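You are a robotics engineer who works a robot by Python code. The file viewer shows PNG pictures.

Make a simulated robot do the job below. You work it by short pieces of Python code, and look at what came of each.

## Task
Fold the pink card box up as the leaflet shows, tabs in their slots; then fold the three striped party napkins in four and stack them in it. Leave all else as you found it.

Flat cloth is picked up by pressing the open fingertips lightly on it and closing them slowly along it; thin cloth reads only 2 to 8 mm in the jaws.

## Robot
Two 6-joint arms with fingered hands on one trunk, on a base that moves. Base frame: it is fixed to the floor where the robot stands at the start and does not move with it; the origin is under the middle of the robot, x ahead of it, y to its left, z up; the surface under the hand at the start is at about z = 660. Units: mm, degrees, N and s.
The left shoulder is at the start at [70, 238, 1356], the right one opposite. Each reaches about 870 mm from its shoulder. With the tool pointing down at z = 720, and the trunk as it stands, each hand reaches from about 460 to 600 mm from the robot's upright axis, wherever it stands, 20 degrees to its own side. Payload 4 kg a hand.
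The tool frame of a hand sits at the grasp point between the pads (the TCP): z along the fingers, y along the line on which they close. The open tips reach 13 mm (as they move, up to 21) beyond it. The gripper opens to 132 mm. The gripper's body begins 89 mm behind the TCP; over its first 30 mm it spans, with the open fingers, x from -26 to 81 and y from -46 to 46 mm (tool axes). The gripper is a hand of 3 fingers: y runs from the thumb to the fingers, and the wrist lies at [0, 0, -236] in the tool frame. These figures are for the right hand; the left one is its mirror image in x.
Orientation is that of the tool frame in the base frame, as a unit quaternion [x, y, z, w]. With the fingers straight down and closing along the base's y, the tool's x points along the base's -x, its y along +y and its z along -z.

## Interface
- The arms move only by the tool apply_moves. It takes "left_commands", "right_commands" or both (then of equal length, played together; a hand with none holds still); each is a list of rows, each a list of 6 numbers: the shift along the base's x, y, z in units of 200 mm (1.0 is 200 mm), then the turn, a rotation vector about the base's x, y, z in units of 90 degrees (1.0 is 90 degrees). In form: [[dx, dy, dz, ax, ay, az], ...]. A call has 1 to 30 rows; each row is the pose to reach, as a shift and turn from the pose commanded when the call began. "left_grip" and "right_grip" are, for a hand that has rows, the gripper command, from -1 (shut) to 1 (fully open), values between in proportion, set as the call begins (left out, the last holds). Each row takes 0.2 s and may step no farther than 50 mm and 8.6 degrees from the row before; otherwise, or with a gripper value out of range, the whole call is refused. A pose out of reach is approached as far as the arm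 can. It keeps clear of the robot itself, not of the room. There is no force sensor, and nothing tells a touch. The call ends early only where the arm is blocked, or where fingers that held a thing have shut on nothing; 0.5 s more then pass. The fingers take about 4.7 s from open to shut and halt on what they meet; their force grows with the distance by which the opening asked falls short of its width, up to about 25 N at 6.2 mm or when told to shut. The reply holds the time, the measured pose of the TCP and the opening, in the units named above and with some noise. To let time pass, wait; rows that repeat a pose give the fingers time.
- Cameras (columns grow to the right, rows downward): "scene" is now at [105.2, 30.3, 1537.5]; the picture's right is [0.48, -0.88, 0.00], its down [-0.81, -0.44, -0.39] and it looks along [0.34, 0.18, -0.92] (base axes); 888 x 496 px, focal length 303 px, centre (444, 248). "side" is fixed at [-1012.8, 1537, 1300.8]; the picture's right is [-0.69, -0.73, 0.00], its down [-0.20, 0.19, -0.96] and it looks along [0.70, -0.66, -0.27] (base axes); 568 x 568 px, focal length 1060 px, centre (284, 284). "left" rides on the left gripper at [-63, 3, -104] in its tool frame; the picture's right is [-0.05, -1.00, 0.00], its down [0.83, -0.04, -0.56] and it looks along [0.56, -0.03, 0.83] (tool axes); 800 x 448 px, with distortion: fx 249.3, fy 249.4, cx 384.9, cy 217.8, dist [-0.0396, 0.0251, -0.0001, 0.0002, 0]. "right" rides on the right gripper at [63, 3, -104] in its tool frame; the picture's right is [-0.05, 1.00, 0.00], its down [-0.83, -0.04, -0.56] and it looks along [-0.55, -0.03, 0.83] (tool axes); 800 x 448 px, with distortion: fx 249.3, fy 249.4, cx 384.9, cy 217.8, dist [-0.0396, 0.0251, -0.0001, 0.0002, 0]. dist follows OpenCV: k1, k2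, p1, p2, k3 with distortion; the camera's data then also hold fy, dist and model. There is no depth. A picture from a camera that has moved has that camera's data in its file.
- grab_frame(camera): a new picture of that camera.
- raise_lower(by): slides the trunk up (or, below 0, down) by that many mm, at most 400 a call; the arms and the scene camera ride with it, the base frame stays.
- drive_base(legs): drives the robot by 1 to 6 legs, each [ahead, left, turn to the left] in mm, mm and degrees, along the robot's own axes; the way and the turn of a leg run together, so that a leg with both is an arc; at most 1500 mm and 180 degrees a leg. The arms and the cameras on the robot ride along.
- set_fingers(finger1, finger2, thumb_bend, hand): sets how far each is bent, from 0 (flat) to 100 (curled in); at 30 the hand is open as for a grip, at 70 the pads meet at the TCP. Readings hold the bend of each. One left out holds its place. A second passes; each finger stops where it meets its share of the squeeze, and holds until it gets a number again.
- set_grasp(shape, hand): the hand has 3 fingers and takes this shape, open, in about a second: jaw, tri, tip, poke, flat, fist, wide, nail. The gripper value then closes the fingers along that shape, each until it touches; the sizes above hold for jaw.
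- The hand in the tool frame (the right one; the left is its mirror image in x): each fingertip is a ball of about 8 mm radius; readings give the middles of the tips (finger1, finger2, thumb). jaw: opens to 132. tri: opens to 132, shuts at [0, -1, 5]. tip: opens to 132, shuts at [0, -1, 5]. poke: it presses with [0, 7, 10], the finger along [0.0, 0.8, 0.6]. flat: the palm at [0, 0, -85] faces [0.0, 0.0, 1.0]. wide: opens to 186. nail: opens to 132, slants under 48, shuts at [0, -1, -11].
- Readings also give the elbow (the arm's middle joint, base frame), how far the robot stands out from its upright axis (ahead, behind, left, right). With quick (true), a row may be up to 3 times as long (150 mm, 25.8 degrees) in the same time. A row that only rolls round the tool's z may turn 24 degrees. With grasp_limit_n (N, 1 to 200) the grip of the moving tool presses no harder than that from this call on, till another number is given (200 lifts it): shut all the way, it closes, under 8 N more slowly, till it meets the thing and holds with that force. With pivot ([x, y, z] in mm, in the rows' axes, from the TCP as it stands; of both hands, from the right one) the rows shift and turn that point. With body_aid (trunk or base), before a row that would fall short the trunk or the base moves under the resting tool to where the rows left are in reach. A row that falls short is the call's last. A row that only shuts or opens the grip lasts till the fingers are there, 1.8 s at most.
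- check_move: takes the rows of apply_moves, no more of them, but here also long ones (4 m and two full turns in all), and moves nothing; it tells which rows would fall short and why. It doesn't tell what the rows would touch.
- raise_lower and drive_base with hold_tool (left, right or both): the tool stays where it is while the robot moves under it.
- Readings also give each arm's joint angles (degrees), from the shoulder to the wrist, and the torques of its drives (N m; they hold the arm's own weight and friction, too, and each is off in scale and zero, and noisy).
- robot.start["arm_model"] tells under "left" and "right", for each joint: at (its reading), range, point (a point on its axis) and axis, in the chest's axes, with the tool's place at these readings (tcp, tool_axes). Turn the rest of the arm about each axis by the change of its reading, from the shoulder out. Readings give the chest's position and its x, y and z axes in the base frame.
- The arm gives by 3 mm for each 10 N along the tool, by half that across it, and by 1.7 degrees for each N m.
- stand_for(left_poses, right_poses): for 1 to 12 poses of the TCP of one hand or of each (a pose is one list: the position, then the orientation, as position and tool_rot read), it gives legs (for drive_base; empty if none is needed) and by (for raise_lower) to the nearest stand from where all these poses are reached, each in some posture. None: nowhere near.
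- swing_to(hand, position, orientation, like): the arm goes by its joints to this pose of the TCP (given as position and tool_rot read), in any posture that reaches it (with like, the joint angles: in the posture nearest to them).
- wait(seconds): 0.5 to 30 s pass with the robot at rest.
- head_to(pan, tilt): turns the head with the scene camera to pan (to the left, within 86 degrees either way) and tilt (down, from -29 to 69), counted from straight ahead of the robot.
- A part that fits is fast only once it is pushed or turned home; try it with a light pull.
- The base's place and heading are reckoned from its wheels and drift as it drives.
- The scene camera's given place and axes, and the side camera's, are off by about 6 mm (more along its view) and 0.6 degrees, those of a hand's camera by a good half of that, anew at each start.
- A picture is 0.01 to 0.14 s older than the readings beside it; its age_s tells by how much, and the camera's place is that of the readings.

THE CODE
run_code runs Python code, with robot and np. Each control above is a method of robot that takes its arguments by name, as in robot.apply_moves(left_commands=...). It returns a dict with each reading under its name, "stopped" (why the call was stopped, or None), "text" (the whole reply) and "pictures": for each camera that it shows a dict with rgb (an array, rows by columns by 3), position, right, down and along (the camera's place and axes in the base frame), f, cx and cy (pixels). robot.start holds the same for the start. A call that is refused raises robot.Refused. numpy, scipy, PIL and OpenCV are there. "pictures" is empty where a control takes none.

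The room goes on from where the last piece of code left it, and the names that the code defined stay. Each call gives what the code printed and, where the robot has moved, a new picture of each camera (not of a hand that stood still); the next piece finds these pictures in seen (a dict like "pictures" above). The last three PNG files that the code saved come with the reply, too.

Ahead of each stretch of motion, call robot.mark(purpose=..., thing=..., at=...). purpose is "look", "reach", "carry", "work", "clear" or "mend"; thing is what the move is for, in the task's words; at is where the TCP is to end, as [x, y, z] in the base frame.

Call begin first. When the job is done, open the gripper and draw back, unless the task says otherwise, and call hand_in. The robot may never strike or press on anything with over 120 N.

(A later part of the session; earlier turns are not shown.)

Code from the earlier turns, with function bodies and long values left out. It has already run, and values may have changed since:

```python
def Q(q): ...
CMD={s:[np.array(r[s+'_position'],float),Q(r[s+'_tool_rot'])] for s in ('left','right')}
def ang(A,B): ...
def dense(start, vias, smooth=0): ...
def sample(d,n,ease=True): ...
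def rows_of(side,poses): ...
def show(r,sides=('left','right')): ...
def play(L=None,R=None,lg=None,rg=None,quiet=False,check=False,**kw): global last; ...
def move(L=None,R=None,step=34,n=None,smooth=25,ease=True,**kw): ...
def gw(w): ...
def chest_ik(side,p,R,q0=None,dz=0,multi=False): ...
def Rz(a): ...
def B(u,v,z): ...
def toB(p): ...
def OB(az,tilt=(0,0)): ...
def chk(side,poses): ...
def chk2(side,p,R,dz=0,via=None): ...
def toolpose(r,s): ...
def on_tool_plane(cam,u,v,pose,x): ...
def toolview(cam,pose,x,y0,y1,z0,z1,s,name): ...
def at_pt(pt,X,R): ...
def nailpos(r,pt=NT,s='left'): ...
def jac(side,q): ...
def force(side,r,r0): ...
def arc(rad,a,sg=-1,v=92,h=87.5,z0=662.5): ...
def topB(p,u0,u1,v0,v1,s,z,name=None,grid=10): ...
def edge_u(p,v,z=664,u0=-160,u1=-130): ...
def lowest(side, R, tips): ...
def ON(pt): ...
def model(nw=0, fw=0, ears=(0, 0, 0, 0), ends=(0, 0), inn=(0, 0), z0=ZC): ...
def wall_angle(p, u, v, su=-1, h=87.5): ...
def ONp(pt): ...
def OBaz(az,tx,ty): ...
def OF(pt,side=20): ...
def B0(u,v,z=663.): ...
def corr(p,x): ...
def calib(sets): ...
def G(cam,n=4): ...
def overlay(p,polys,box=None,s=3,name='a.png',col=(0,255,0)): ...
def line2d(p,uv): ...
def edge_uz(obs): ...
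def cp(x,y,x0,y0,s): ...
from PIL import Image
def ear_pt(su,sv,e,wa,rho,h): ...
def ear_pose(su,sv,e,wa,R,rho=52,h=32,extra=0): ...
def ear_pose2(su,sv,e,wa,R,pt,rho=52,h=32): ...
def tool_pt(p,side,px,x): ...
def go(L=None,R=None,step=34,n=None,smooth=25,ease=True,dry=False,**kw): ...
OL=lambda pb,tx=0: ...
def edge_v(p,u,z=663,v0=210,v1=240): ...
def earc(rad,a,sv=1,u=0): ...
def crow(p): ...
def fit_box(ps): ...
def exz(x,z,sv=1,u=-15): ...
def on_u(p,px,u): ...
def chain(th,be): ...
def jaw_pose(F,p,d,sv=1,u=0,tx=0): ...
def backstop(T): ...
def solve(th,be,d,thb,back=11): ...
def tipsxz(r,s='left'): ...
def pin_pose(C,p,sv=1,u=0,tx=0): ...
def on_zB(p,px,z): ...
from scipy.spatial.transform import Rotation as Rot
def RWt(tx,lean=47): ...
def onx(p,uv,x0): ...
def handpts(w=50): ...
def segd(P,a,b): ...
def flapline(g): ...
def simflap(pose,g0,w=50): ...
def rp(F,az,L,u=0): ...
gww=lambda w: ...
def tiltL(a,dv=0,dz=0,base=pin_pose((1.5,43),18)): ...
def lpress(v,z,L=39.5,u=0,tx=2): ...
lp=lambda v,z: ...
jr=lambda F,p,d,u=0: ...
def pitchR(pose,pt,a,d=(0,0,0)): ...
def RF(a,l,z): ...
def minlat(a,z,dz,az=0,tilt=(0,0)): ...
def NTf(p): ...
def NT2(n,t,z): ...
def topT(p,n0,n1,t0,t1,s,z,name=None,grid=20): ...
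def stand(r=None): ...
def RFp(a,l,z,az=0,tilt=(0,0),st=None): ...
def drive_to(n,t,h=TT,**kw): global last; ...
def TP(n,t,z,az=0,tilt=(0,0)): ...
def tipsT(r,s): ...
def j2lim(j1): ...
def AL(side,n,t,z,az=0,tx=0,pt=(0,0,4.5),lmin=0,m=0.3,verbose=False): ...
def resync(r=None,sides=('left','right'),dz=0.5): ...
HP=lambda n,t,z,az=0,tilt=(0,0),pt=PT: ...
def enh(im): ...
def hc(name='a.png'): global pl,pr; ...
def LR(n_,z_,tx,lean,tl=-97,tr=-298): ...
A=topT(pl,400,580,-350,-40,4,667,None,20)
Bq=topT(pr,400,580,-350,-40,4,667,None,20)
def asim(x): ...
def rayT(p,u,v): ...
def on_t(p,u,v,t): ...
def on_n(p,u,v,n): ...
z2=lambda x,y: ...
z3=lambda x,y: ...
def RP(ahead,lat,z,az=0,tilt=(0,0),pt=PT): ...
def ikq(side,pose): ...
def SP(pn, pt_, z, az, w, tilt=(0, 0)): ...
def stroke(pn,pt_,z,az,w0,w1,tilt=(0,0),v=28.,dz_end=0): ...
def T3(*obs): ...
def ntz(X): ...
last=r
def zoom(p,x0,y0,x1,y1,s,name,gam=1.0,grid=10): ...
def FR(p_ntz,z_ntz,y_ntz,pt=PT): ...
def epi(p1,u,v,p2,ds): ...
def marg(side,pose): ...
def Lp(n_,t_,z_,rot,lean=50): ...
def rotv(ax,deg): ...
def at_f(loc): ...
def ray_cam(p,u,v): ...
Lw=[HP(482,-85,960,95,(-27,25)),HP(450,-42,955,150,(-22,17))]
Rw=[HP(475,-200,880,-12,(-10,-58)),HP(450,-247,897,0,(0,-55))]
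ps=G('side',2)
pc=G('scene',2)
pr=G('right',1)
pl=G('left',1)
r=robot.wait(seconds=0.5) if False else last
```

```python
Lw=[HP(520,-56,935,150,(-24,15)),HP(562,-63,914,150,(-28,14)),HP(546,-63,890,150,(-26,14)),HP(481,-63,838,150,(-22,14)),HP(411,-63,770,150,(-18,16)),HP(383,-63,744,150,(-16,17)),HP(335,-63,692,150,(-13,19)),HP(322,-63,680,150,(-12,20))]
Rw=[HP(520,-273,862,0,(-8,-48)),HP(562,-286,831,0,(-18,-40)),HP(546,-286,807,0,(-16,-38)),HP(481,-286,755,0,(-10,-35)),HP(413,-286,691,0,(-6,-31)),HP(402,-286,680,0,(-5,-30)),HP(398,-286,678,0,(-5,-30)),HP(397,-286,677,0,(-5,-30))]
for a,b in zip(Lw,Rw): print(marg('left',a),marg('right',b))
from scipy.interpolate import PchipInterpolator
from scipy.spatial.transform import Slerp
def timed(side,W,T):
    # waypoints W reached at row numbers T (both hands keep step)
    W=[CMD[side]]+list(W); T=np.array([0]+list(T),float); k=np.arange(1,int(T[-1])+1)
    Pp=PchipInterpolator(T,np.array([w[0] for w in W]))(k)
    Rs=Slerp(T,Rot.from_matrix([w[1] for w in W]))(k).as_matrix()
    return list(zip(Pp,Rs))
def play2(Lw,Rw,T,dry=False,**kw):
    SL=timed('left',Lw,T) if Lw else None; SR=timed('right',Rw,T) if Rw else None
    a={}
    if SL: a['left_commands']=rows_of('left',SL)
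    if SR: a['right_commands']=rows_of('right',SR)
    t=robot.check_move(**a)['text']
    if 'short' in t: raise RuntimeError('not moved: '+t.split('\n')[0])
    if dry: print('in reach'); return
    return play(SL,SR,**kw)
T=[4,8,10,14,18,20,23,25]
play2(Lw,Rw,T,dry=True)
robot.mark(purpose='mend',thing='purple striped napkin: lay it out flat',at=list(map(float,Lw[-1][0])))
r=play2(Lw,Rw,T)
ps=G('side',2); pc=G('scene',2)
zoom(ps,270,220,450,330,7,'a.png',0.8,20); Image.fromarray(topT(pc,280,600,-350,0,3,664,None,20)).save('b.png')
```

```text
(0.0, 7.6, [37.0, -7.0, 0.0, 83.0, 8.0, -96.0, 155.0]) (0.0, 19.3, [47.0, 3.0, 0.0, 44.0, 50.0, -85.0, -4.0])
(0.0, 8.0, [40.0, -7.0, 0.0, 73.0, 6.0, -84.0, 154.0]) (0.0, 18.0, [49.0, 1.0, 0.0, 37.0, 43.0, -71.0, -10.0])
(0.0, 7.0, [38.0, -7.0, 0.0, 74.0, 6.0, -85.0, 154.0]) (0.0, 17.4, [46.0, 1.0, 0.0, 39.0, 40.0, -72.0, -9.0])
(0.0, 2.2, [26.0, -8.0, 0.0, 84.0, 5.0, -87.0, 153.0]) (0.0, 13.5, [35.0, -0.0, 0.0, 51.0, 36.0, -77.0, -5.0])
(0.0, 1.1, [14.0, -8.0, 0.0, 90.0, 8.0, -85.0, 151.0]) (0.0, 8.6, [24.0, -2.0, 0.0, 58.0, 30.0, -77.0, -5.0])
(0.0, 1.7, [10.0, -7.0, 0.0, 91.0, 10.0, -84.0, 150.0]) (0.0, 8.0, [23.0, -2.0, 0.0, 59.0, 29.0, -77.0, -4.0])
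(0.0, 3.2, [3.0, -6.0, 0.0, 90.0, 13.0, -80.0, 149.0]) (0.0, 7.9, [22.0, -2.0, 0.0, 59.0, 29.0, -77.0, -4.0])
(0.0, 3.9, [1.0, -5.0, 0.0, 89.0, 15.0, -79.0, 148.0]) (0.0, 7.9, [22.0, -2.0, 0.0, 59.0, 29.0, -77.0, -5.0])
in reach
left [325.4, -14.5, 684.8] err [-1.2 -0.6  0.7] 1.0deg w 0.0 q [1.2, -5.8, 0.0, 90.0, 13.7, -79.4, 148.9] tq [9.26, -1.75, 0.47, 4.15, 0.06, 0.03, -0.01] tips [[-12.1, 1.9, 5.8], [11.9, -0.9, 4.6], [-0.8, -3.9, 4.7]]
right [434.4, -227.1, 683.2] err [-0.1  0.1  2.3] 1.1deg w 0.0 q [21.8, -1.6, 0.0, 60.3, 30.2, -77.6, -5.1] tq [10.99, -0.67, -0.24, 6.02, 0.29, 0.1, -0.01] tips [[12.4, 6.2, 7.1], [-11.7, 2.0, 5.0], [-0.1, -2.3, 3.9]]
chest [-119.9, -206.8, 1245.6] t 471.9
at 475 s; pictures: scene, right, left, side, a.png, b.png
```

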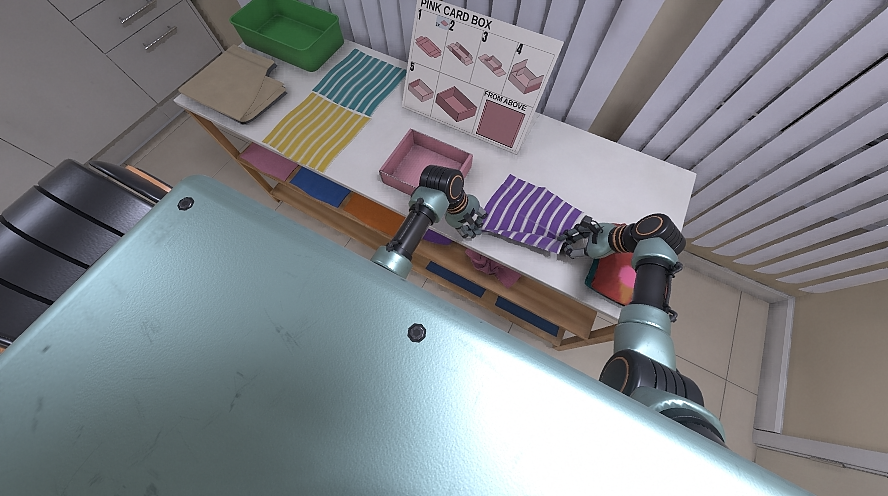

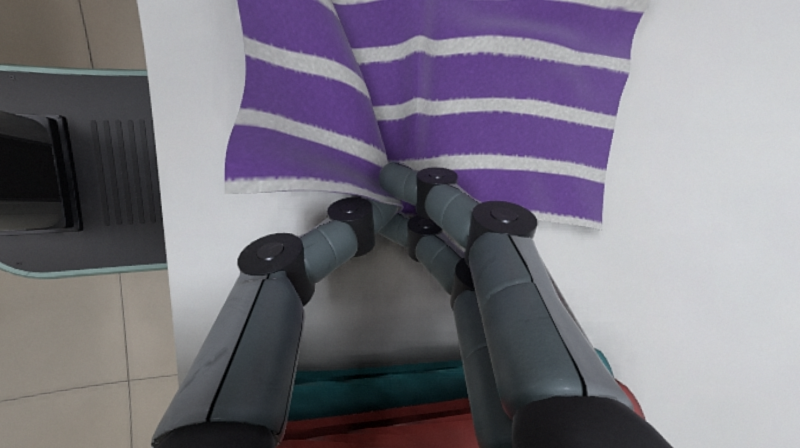

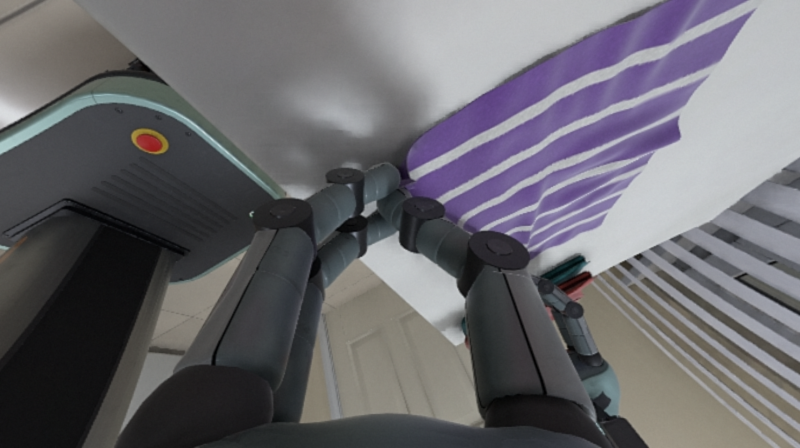

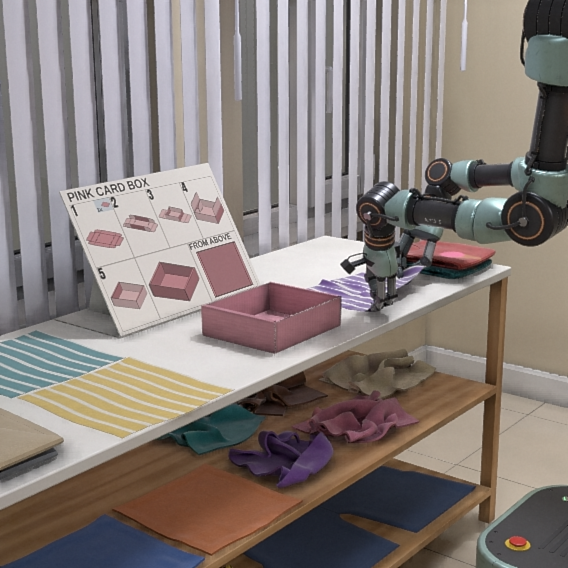

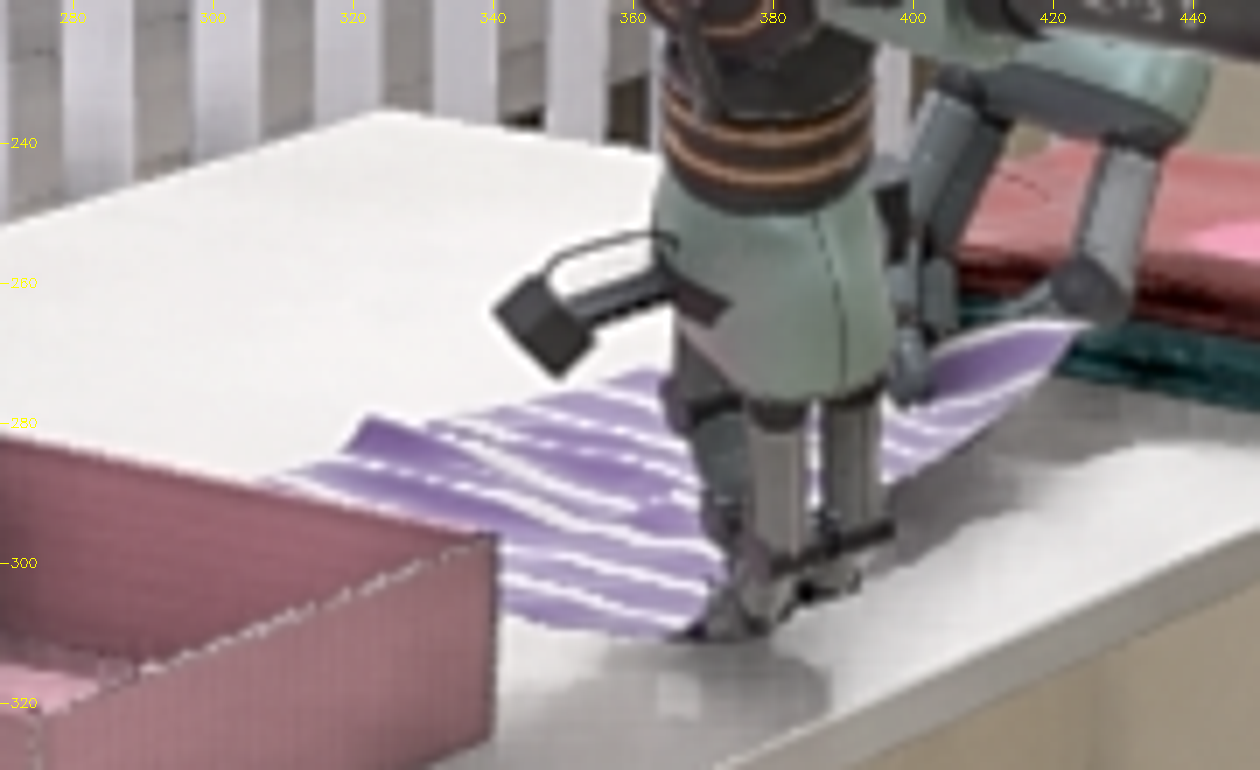

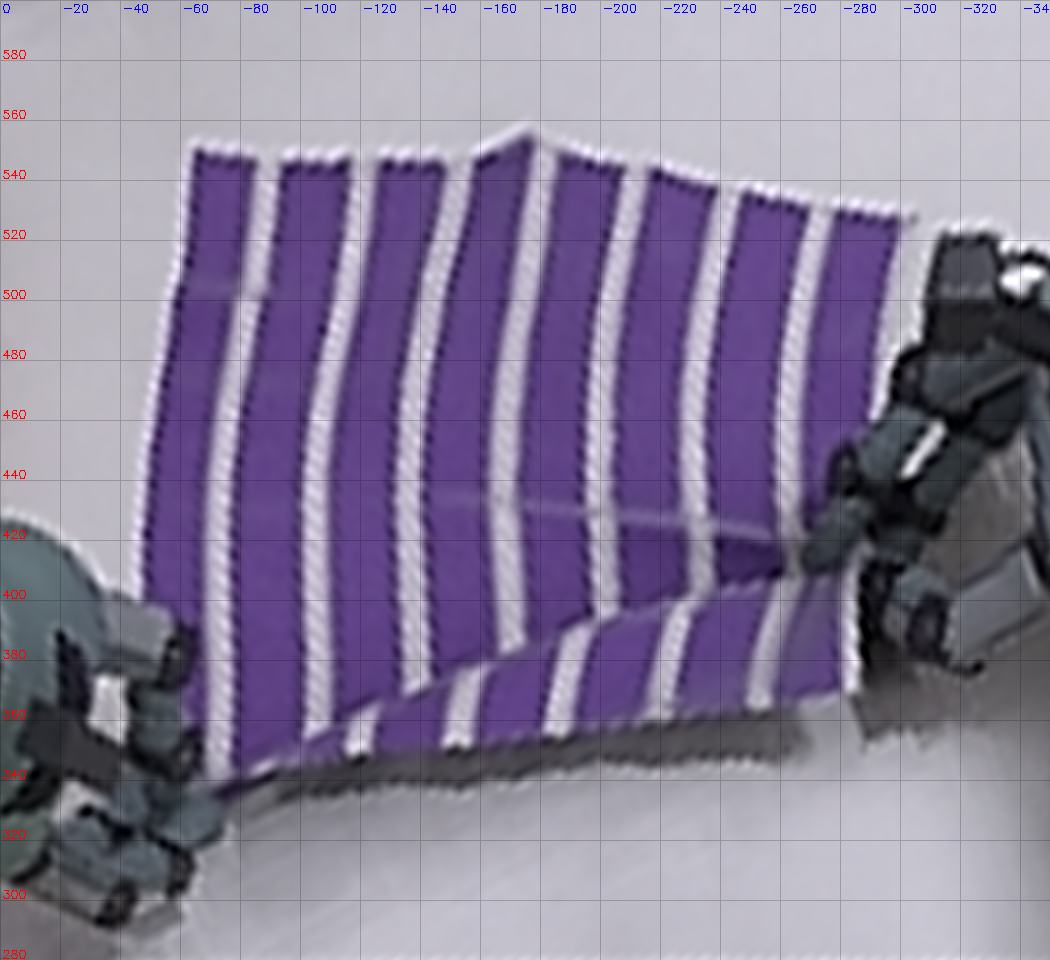

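```python
Lw=[HP(320,-62,682,150,(-12,20)),HP(316,-58,692,150,(-12,20)),HP(325,-55,725,140,(-10,18)),HP(380,-66,755,70,(-4,12)),HP(425,-72,750,0,(0,6))]
Rw=[HP(396,-290,678,0,(-5,-30)),HP(395,-303,686,0,(-5,-28)),HP(398,-312,720,0,(-4,-22)),HP(412,-290,750,0,(-2,-14)),HP(425,-275,750,0,(0,-10))]
T=[3,5,8,18,28]
robot.mark(purpose='reach',thing='purple striped napkin: first fold',at=list(map(float,Lw[-1][0])))
r=play2(Lw,Rw,T,lg=gw(62),rg=gww(62),grasp_limit_n=200)
ps=G('side',4); pc=G('scene',6); pl=G('left',4); pr=G('right',4)
zoom(ps,270,220,450,330,7,'a.png',0.8,20); Image.fromarray(topT(pc,280,600,-350,0,3,663,None,20)).save('b.png')
A=topT(pl,280,600,-180,0,3,663,None,20); Bq=topT(pr,280,600,-350,-180,3,663,None,20); Image.fromarray(np.hstack([A,Bq])).save('c.png')
```

```text
Traceback (most recent call last):
  File "code229", line 5, in <module>
    r=play2(Lw,Rw,T,lg=gw(62),rg=gww(62),grasp_limit_n=200)
  File "code228", line 18, in play2
    if 'short' in t: raise RuntimeError('not moved: '+t.split('\n')[0])
                     ^^^^^^^^^^^^^^^^^^^^^^^^^^^^^^^^^^^^^^^^^^^^^^^^^^
RuntimeError: not moved: left hand would fall short: row 17, 18, 19, 20, 21, 22 (row 17: the arm would meet the robot's body; short by 6.0 mm and 7.0 degrees; another posture of the arm reaches the last pose; with body_aid the robot looks for a place from which the rows are in reach)
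at 477 s; pictures: scene, side
```

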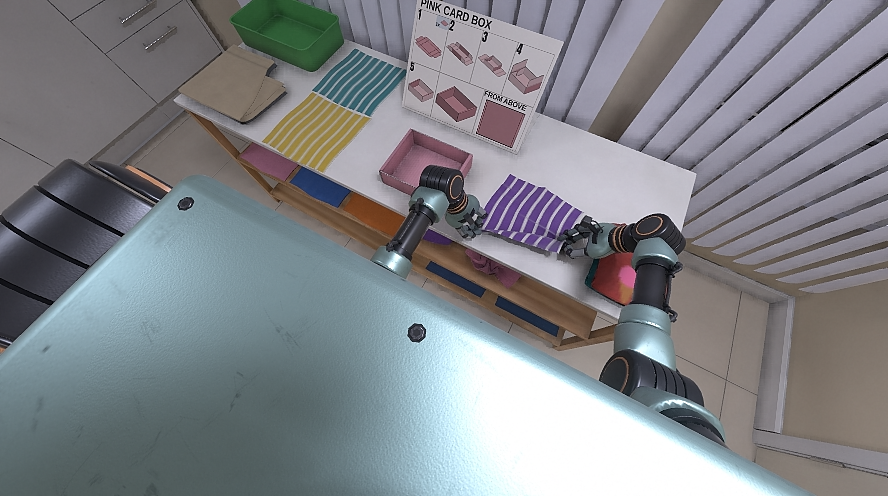

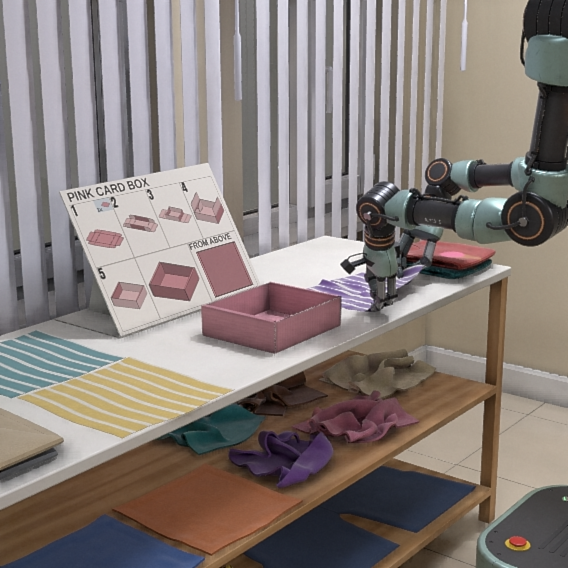

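```python
Lw=[HP(320,-62,682,150,(-12,20)),HP(316,-58,692,150,(-12,20)),HP(325,-55,725,140,(-10,19)),HP(385,-60,755,70,(-3,15)),HP(425,-72,750,0,(0,8))]
Rw=[HP(396,-290,678,0,(-5,-30)),HP(395,-303,686,0,(-5,-28)),HP(398,-312,720,0,(-4,-22)),HP(412,-292,750,0,(-2,-16)),HP(425,-275,750,0,(0,-13))]
T=[3,5,8,18,28]
r=play2(Lw,Rw,T,lg=gw(62),rg=gww(62),grasp_limit_n=200)
ps=G('side',4); pc=G('scene',6); pl=G('left',4); pr=G('right',4)
zoom(ps,270,220,450,330,7,'a.png',0.8,20); Image.fromarray(topT(pc,280,600,-350,0,3,663,None,20)).save('b.png')
A=topT(pl,280,600,-180,0,3,663,None,20); Bq=topT(pr,280,600,-350,-180,3,663,None,20); Image.fromarray(np.hstack([A,Bq])).save('c.png')
```

```text
left [430.4, -8.8, 755.4] err [-0.5 -0.3  0.9] 0.7deg w 62.6 q [30.5, -10.8, 0.0, 64.7, -1.3, -94.2, 5.7] tq [16.69, -2.33, 0.49, 3.91, 0.18, -0.01, 0.03] tips [[-12.5, 38.7, 5.0], [11.2, 39.3, 5.1], [0.5, -41.1, 4.2]]
right [461.0, -210.9, 757.5] err [0.2 0.1 3.1] 0.8deg w 62.1 q [30.8, -10.9, 0.0, 63.9, 4.3, -93.3, 5.9] tq [12.48, -3.12, -0.02, 5.76, 0.17, 0.05, -0.03] tips [[11.6, 38.8, 5.1], [-11.5, 39.1, 5.1], [0.7, -39.0, 4.2]]
chest [-118.9, -206.5, 1245.6] t 489.6
at 490 s; pictures: scene, right, left, side, a.png, b.png, c.png
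```

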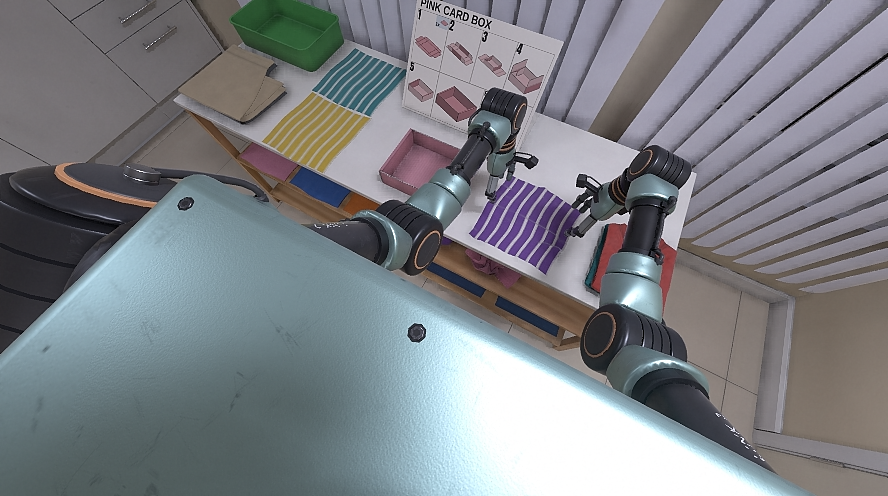

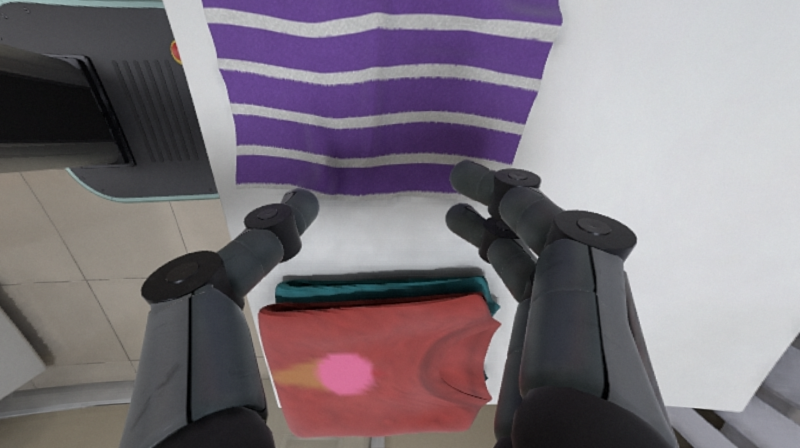

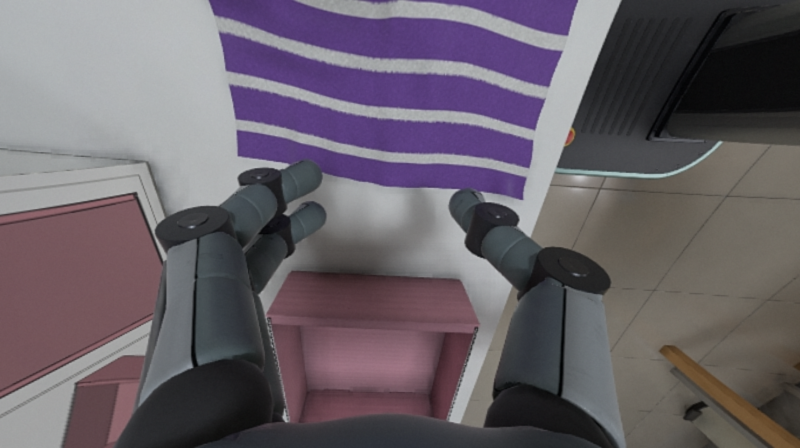

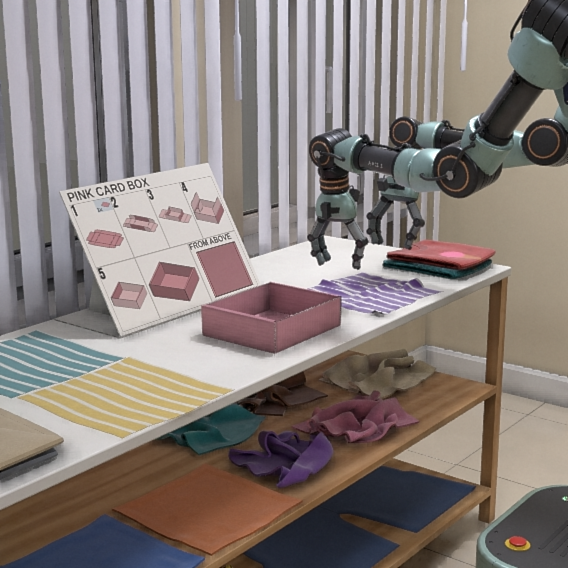

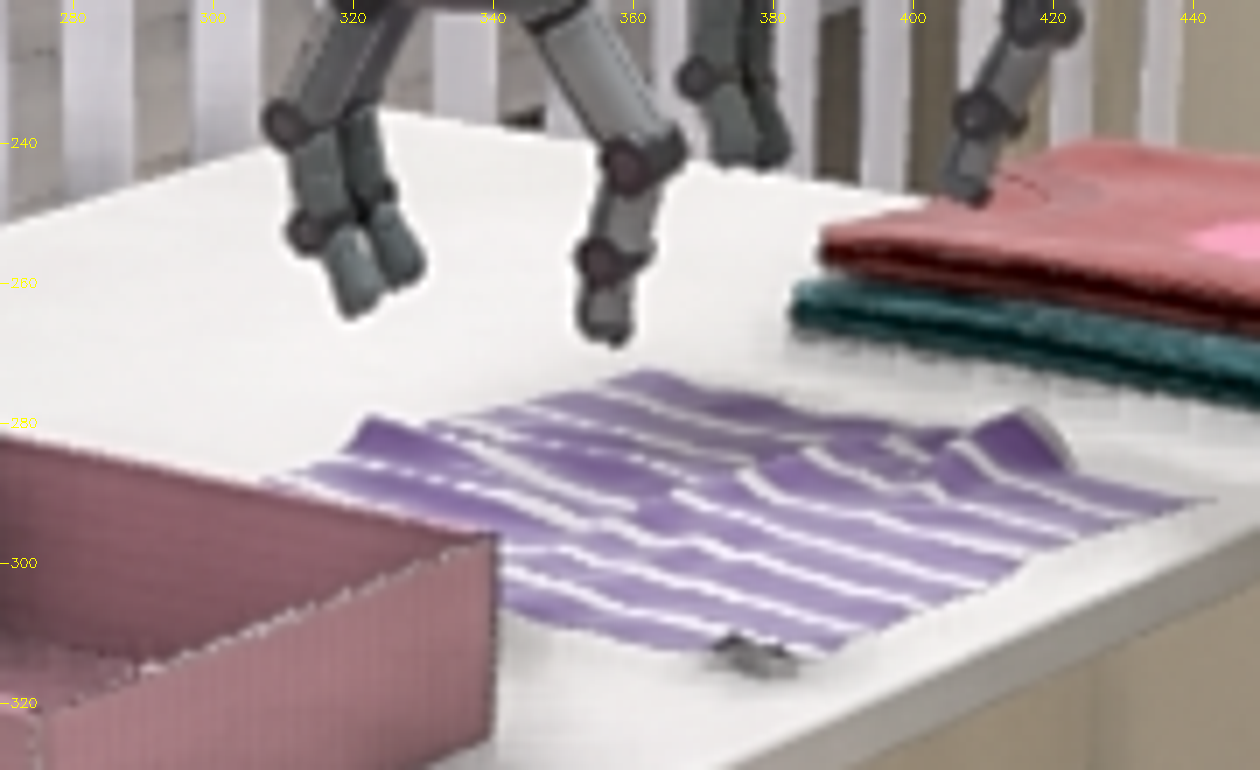

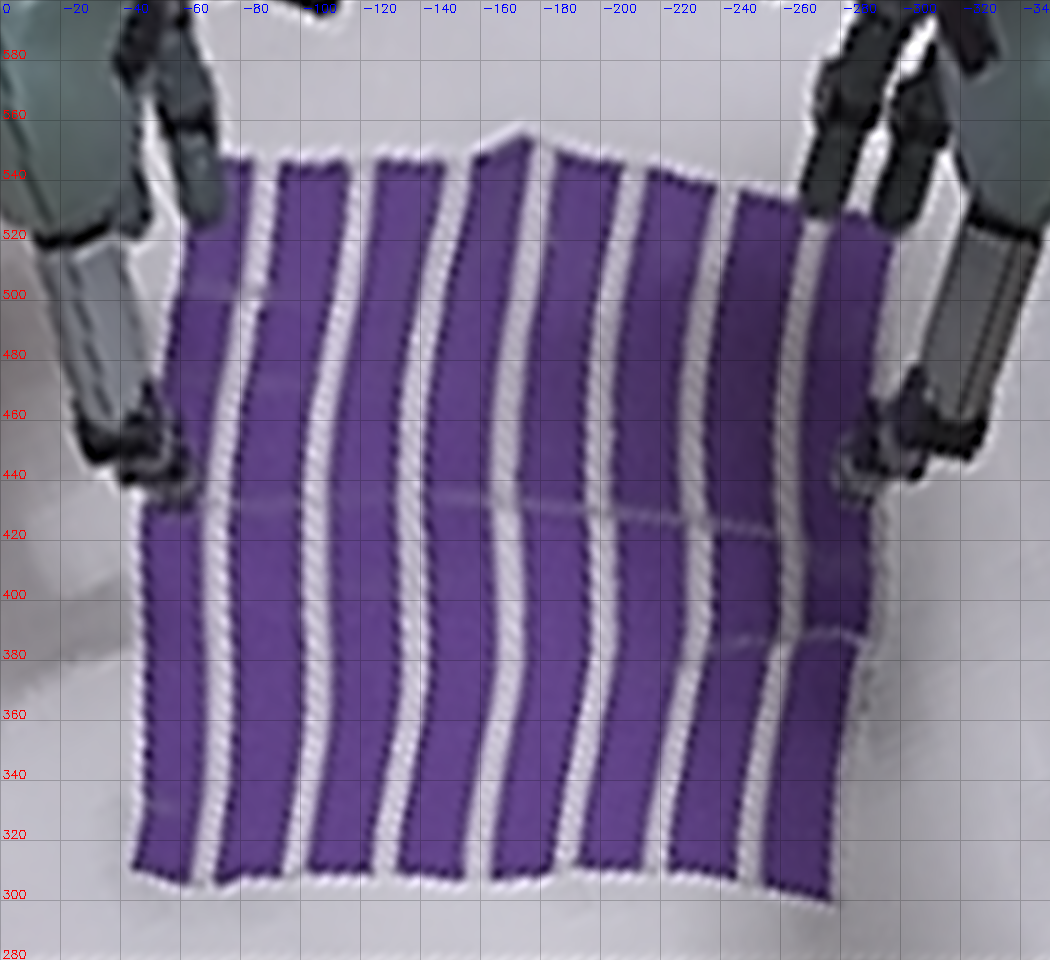

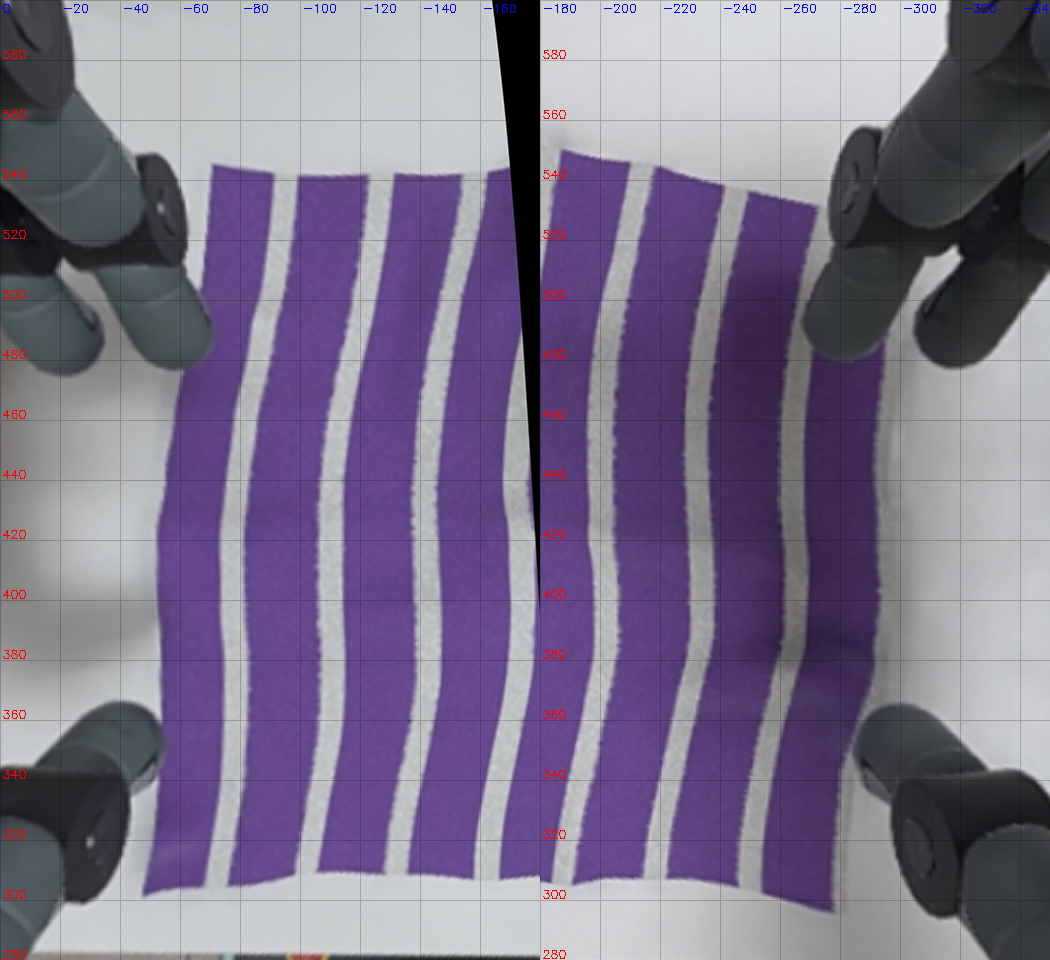

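```python
AL('left',427,-80,672,az=-4,verbose=True); AL('right',417,-271,672,az=-4,verbose=True)
def PL(z,w=0): return HP(427,-80,z,-4,(-1,4))
def PR(z,w=0): return HP(417,-271,z,-4,(-1,-8))
robot.mark(purpose='reach',thing='purple striped napkin: first fold',at=list(map(float,PL(669)[0])))
r0=last
r=go([PL(700),PL(673.5)],[PR(700),PR(671.5)],n=7,smooth=8)
print(tipsT(r,'left'),tipsT(r,'right'))
```

```text
left (427, -80, 672) lean 0.0 [ 37. -13.   0.  38. -10. -76.   6.] e 0.0
right (417, -271, 672) lean 7.0 [ 34. -13.   0.  44.  -4. -78.  12.] e 0.0
left [433.6, -17.3, 678.5] err [-0.4 -0.8  0.5] 0.7deg w 62.6 q [33.6, -11.7, 0.0, 45.4, -5.8, -77.7, 4.1] tq [16.86, -2.94, 0.53, 3.94, 0.07, -0.09, -0.07] tips [[-12.5, 38.7, 5.0], [11.2, 39.3, 5.1], [0.5, -41.1, 4.2]]
right [452.4, -208.4, 678.1] err [ 0.3 -0.6  2.1] 1.2deg w 62.1 q [31.2, -11.9, 0.0, 48.9, -1.3, -78.3, 10.2] tq [11.89, -3.12, -0.13, 6.22, 0.15, 0.01, -0.05] tips [[11.6, 38.8, 5.1], [-11.5, 39.1, 5.1], [0.7, -39.0, 4.2]]
chest [-118.8, -206.7, 1245.6] t 491.7
[[464.4, -95.5, 675.5], [466.4, -72.0, 673.7], [385.5, -77.9, 673.1]] [[456.7, -262.6, 675.3], [455.5, -285.4, 671.6], [378.3, -268.2, 673.7]]
at 492 s; pictures: scene, right, left, side
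```

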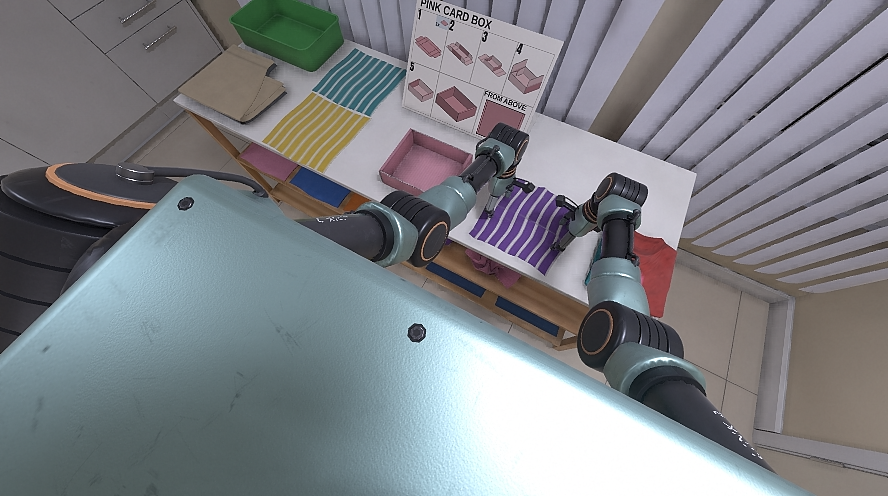

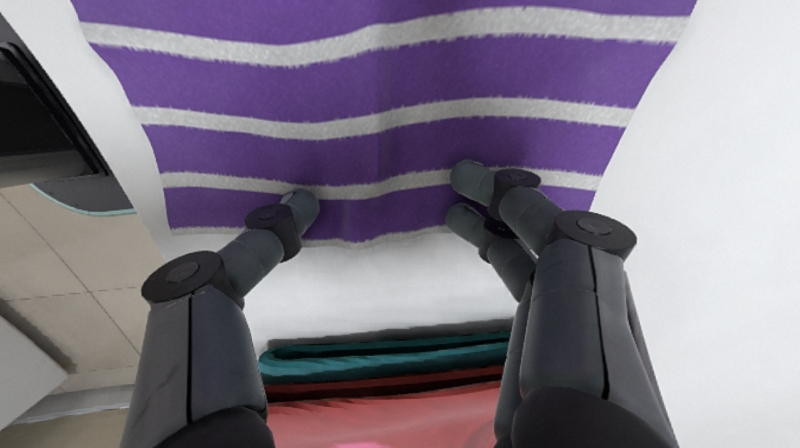

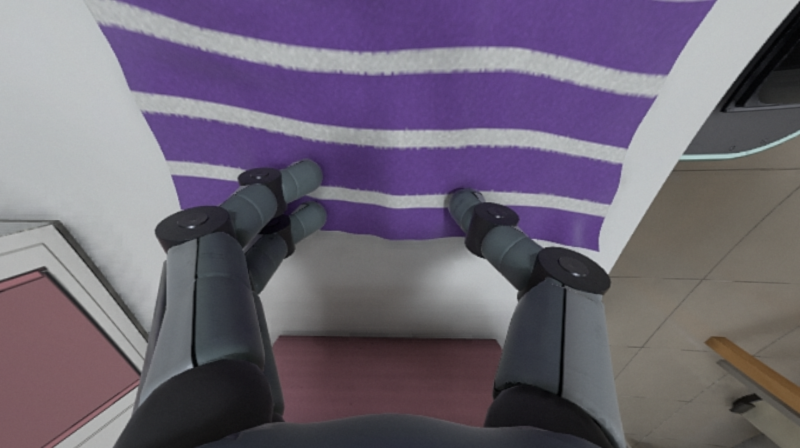

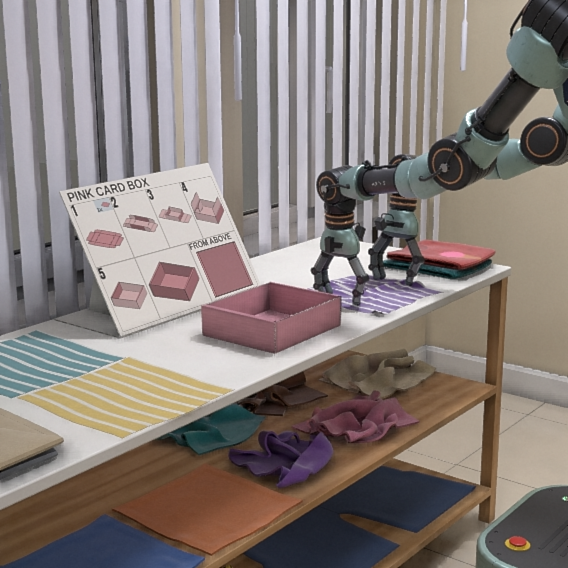

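```python
r0=r
Lp_=HP(428,-80,668.4,-4,(-0.3,1)); Rp_=HP(417,-271,667.8,-4,(-2.8,-7.3))
robot.mark(purpose='work',thing='purple striped napkin: first fold',at=list(map(float,Lp_[0])))
r=go([Lp_],[Rp_],n=3)
print(tipsT(r,'left'),tipsT(r,'right'),force('left',r,r0),force('right',r,r0))
r=play([Lp_],[Rp_],lg=gw(30),rg=gww(30),grasp_limit_n=12)
print(tipsT(r,'left'),tipsT(r,'right'),force('left',r,r0),force('right',r,r0))
ps=G('side',3); zoom(ps,290,240,450,330,8,'b.png',0.8,20); hc('a.png')
```

```text
left [435.2, -16.8, 674.7] err [ 0.1 -0.3  1.8] 0.9deg w 62.6 q [36.0, -12.6, 0.0, 40.4, -9.3, -76.1, 6.1] tq [16.41, -4.13, 0.48, 3.26, 0.12, 0.14, 0.02] tips [[-12.5, 38.7, 5.0], [11.2, 39.3, 5.1], [0.5, -41.1, 4.2]]
right [452.1, -208.3, 676.7] err [ 0.1 -0.5  4.4] 0.9deg w 62.1 q [29.5, -12.6, 0.0, 51.1, -3.3, -77.2, 10.3] tq [11.41, -2.95, -0.08, 4.63, -0.09, 0.29, -0.04] tips [[11.6, 38.8, 5.1], [-11.5, 39.1, 5.1], [0.8, -41.0, 5.0]]
chest [-119.7, -206.6, 1245.7] t 492.7
[[466.0, -95.0, 670.6], [468.0, -71.4, 670.0], [387.1, -77.4, 669.8]] [[456.5, -262.5, 675.0], [455.4, -285.4, 671.7], [376.3, -267.9, 670.1]] [-0.7  1.8  1.9] [-2.3 -0.8  4.6]
left [435.2, -17.2, 673.5] err [ 0.1 -0.7  0.6] 0.9deg w 22.1 q [35.8, -12.6, 0.0, 40.6, -9.3, -76.0, 6.1] tq [17.37, -3.47, 0.42, 3.77, 0.05, 0.01, -0.02] tips [[-13.0, 13.6, 2.9], [11.4, 14.4, 3.3], [0.2, -14.7, 1.3]]
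right [452.3, -208.2, 675.3] err [ 0.3 -0.4  3. ] 0.8deg w 23.5 q [29.3, -12.6, 0.0, 51.2, -3.4, -76.9, 10.3] tq [11.25, -4.11, -0.12, 5.92, 0.11, -0.02, -0.05] tips [[12.4, 15.8, 2.8], [-12.0, 14.8, 3.6], [0.1, -15.6, 1.7]]
chest [-119.0, -206.7, 1245.6] t 494.0
[[440.9, -94.4, 671.1], [443.1, -70.1, 670.2], [413.4, -79.6, 671.9]] [[433.7, -260.5, 675.0], [431.2, -284.4, 670.7], [401.6, -270.6, 672.9]] [-0.3  0.6 -0.3] [ 0.3 -1.3  0.8]
at 494 s; pictures: scene, right, left, side, b.png, a.png
```

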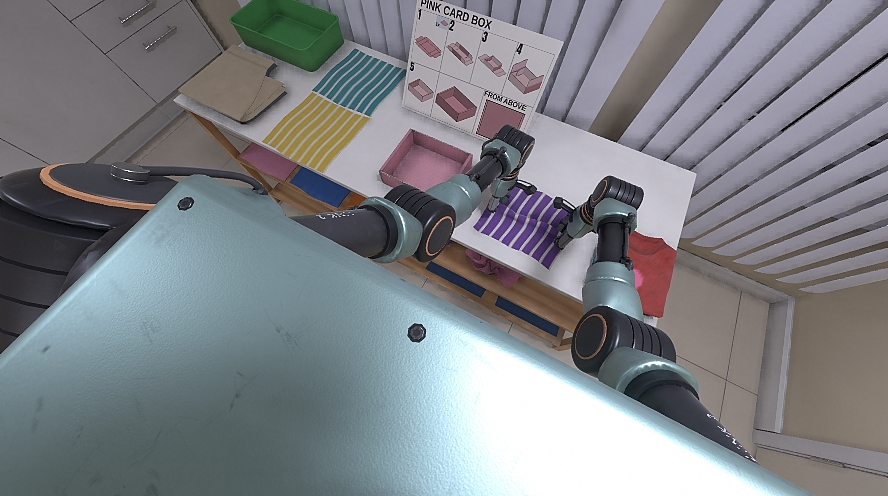

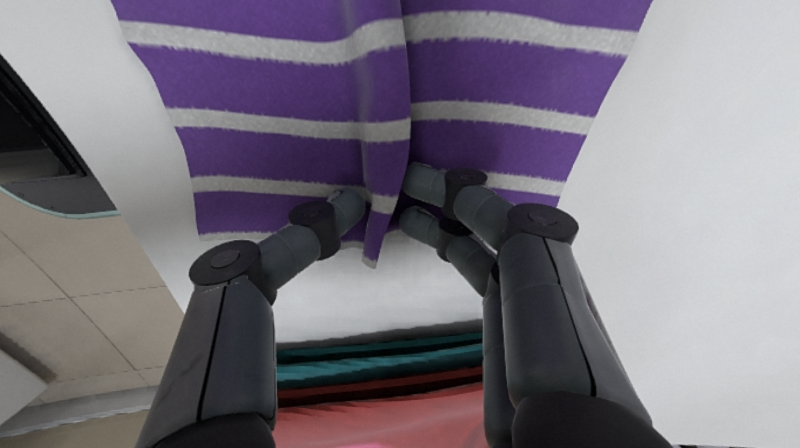

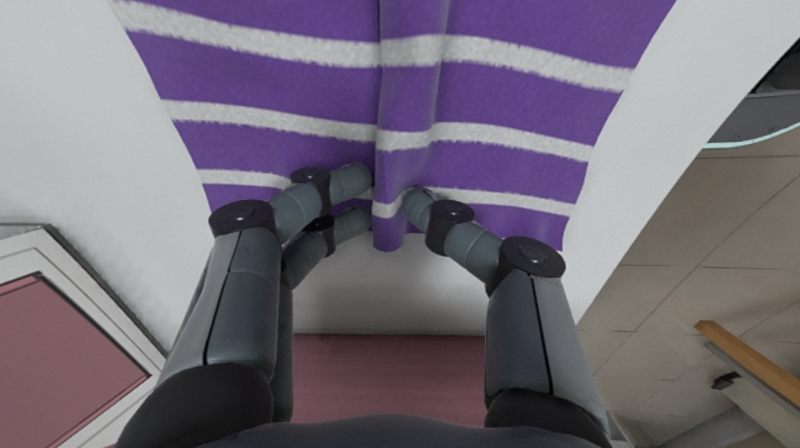

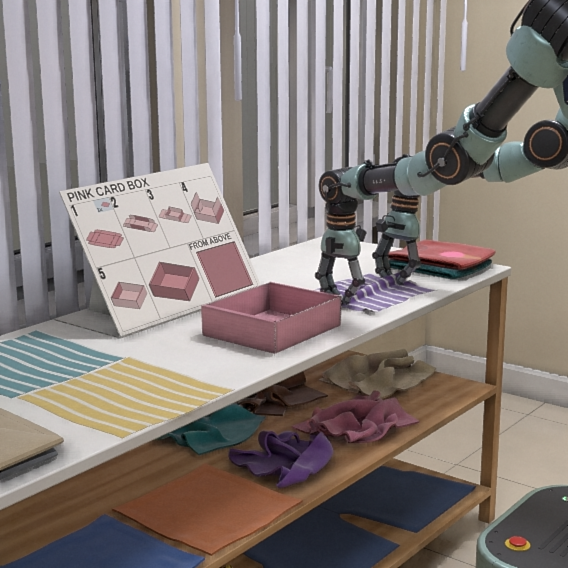

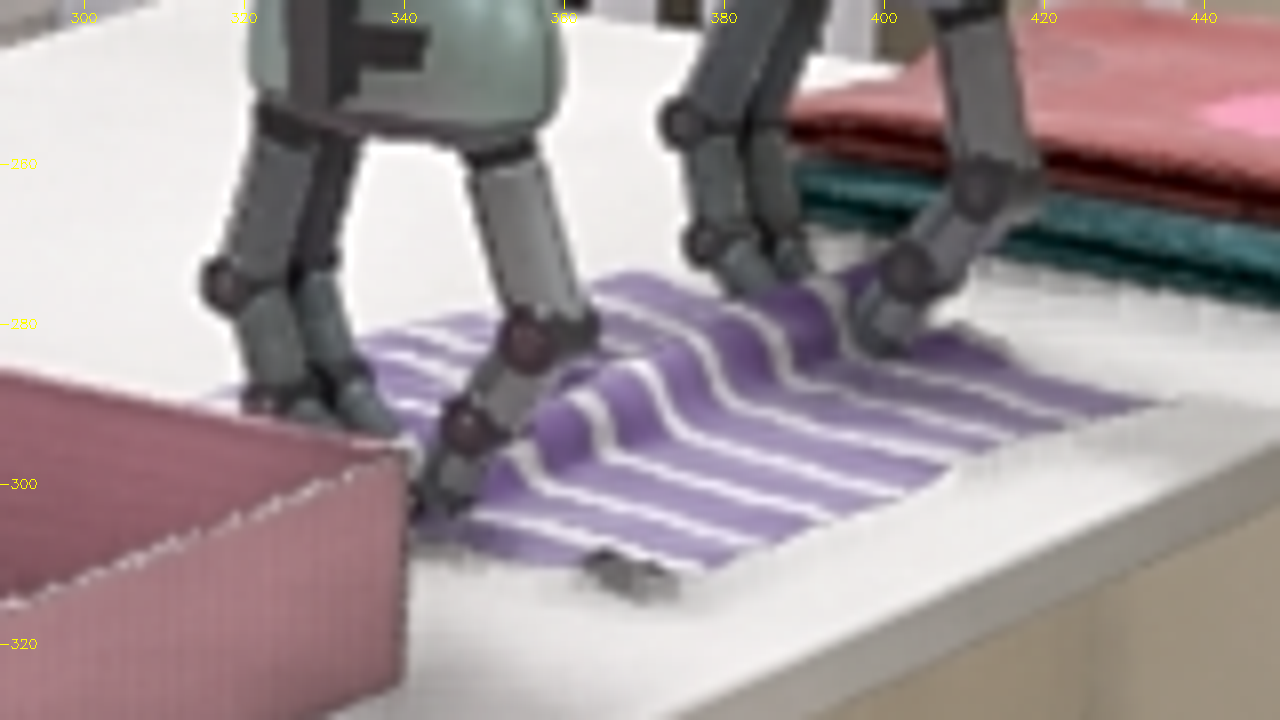

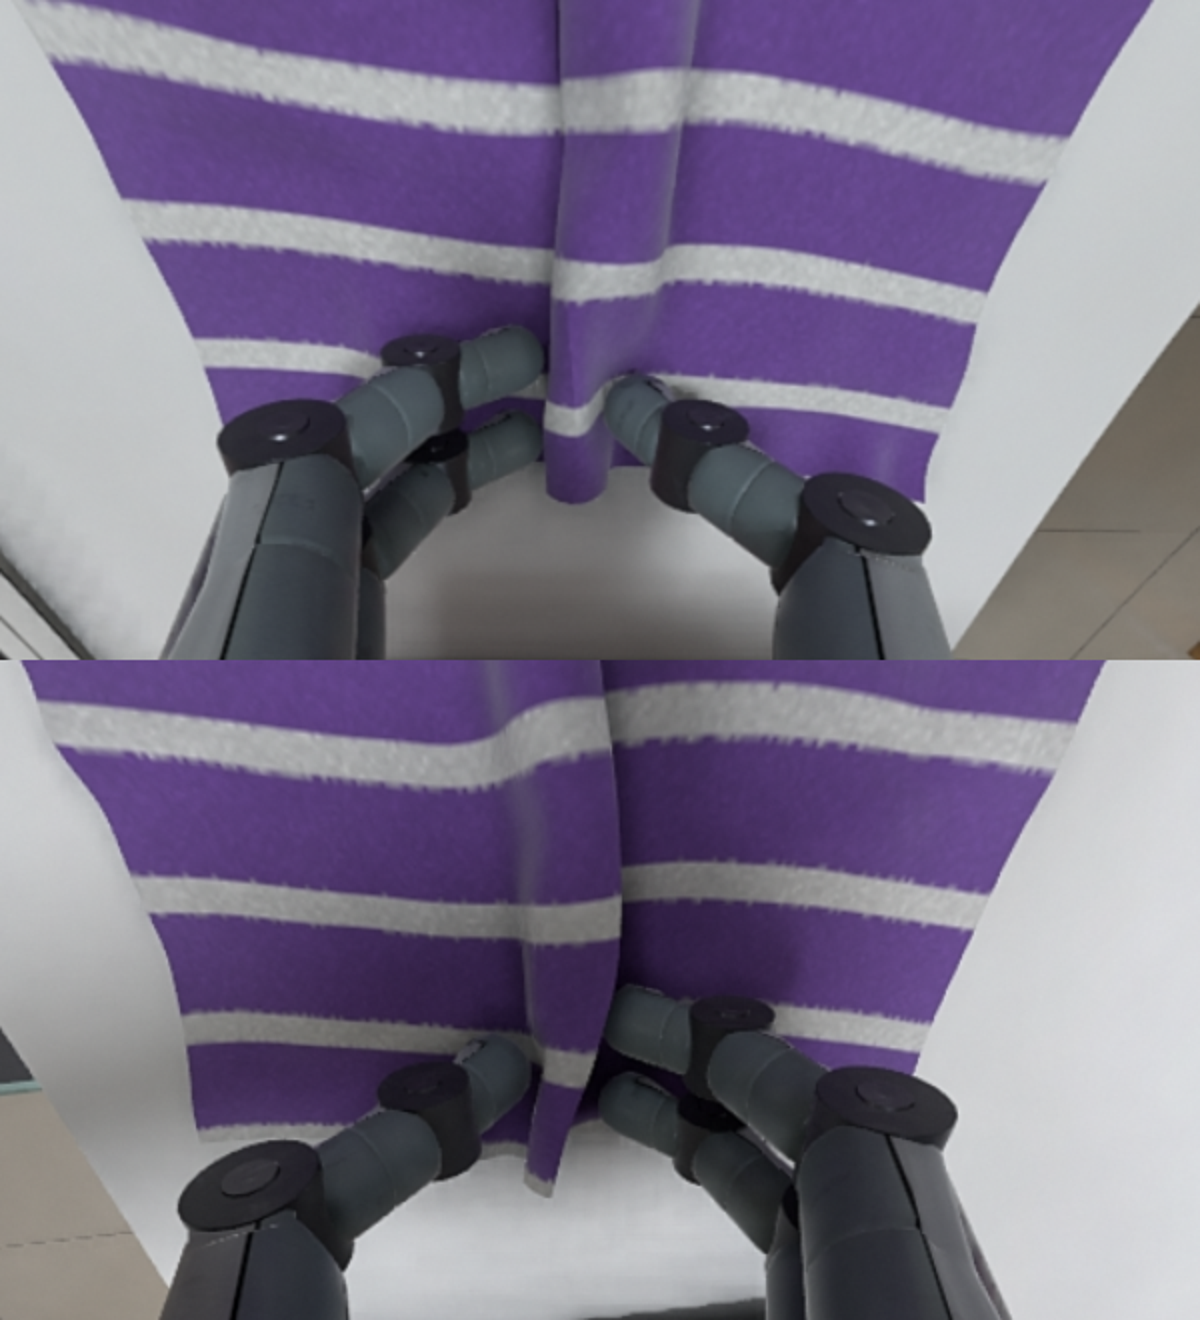

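```python
r=play([Lp_]*2,[Rp_]*2,lg=-1,rg=-1,grasp_limit_n=7)
hc('a.png'); pc=G('scene',3)
A=topT(pl,300,560,-180,-20,4,663,None,20); Bq=topT(pr,300,560,-330,-180,4,663,None,20); Image.fromarray(np.hstack([A,Bq])).save('c.png')
print(tipsT(r,'left'),tipsT(r,'right'))
```

```text
left [435.2, -17.3, 673.5] err [ 0.1 -0.8  0.6] 0.9deg w 13.2 q [35.9, -12.6, 0.0, 40.5, -9.3, -76.0, 6.1] tq [17.28, -3.18, 0.42, 3.7, 0.06, 0.0, -0.02] tips [[-12.5, 10.4, 3.0], [11.8, 10.1, 2.8], [0.0, -10.3, 0.8]]
right [452.2, -208.0, 675.6] err [ 0.2 -0.2  3.3] 0.8deg w 13.8 q [29.3, -12.6, 0.0, 51.2, -3.4, -77.0, 10.3] tq [10.82, -3.95, -0.1, 5.34, 0.02, -0.04, 0.0] tips [[12.4, 12.1, 4.2], [-12.4, 11.0, 3.9], [-0.3, -14.0, 3.3]]
chest [-119.1, -206.6, 1245.6] t 495.4
[[437.7, -93.8, 671.0], [438.8, -69.6, 670.6], [417.7, -80.1, 672.5]] [[430.0, -259.8, 673.8], [427.4, -284.3, 670.5], [403.2, -270.7, 671.7]]
at 496 s; pictures: scene, right, left, side, a.png, c.png
```

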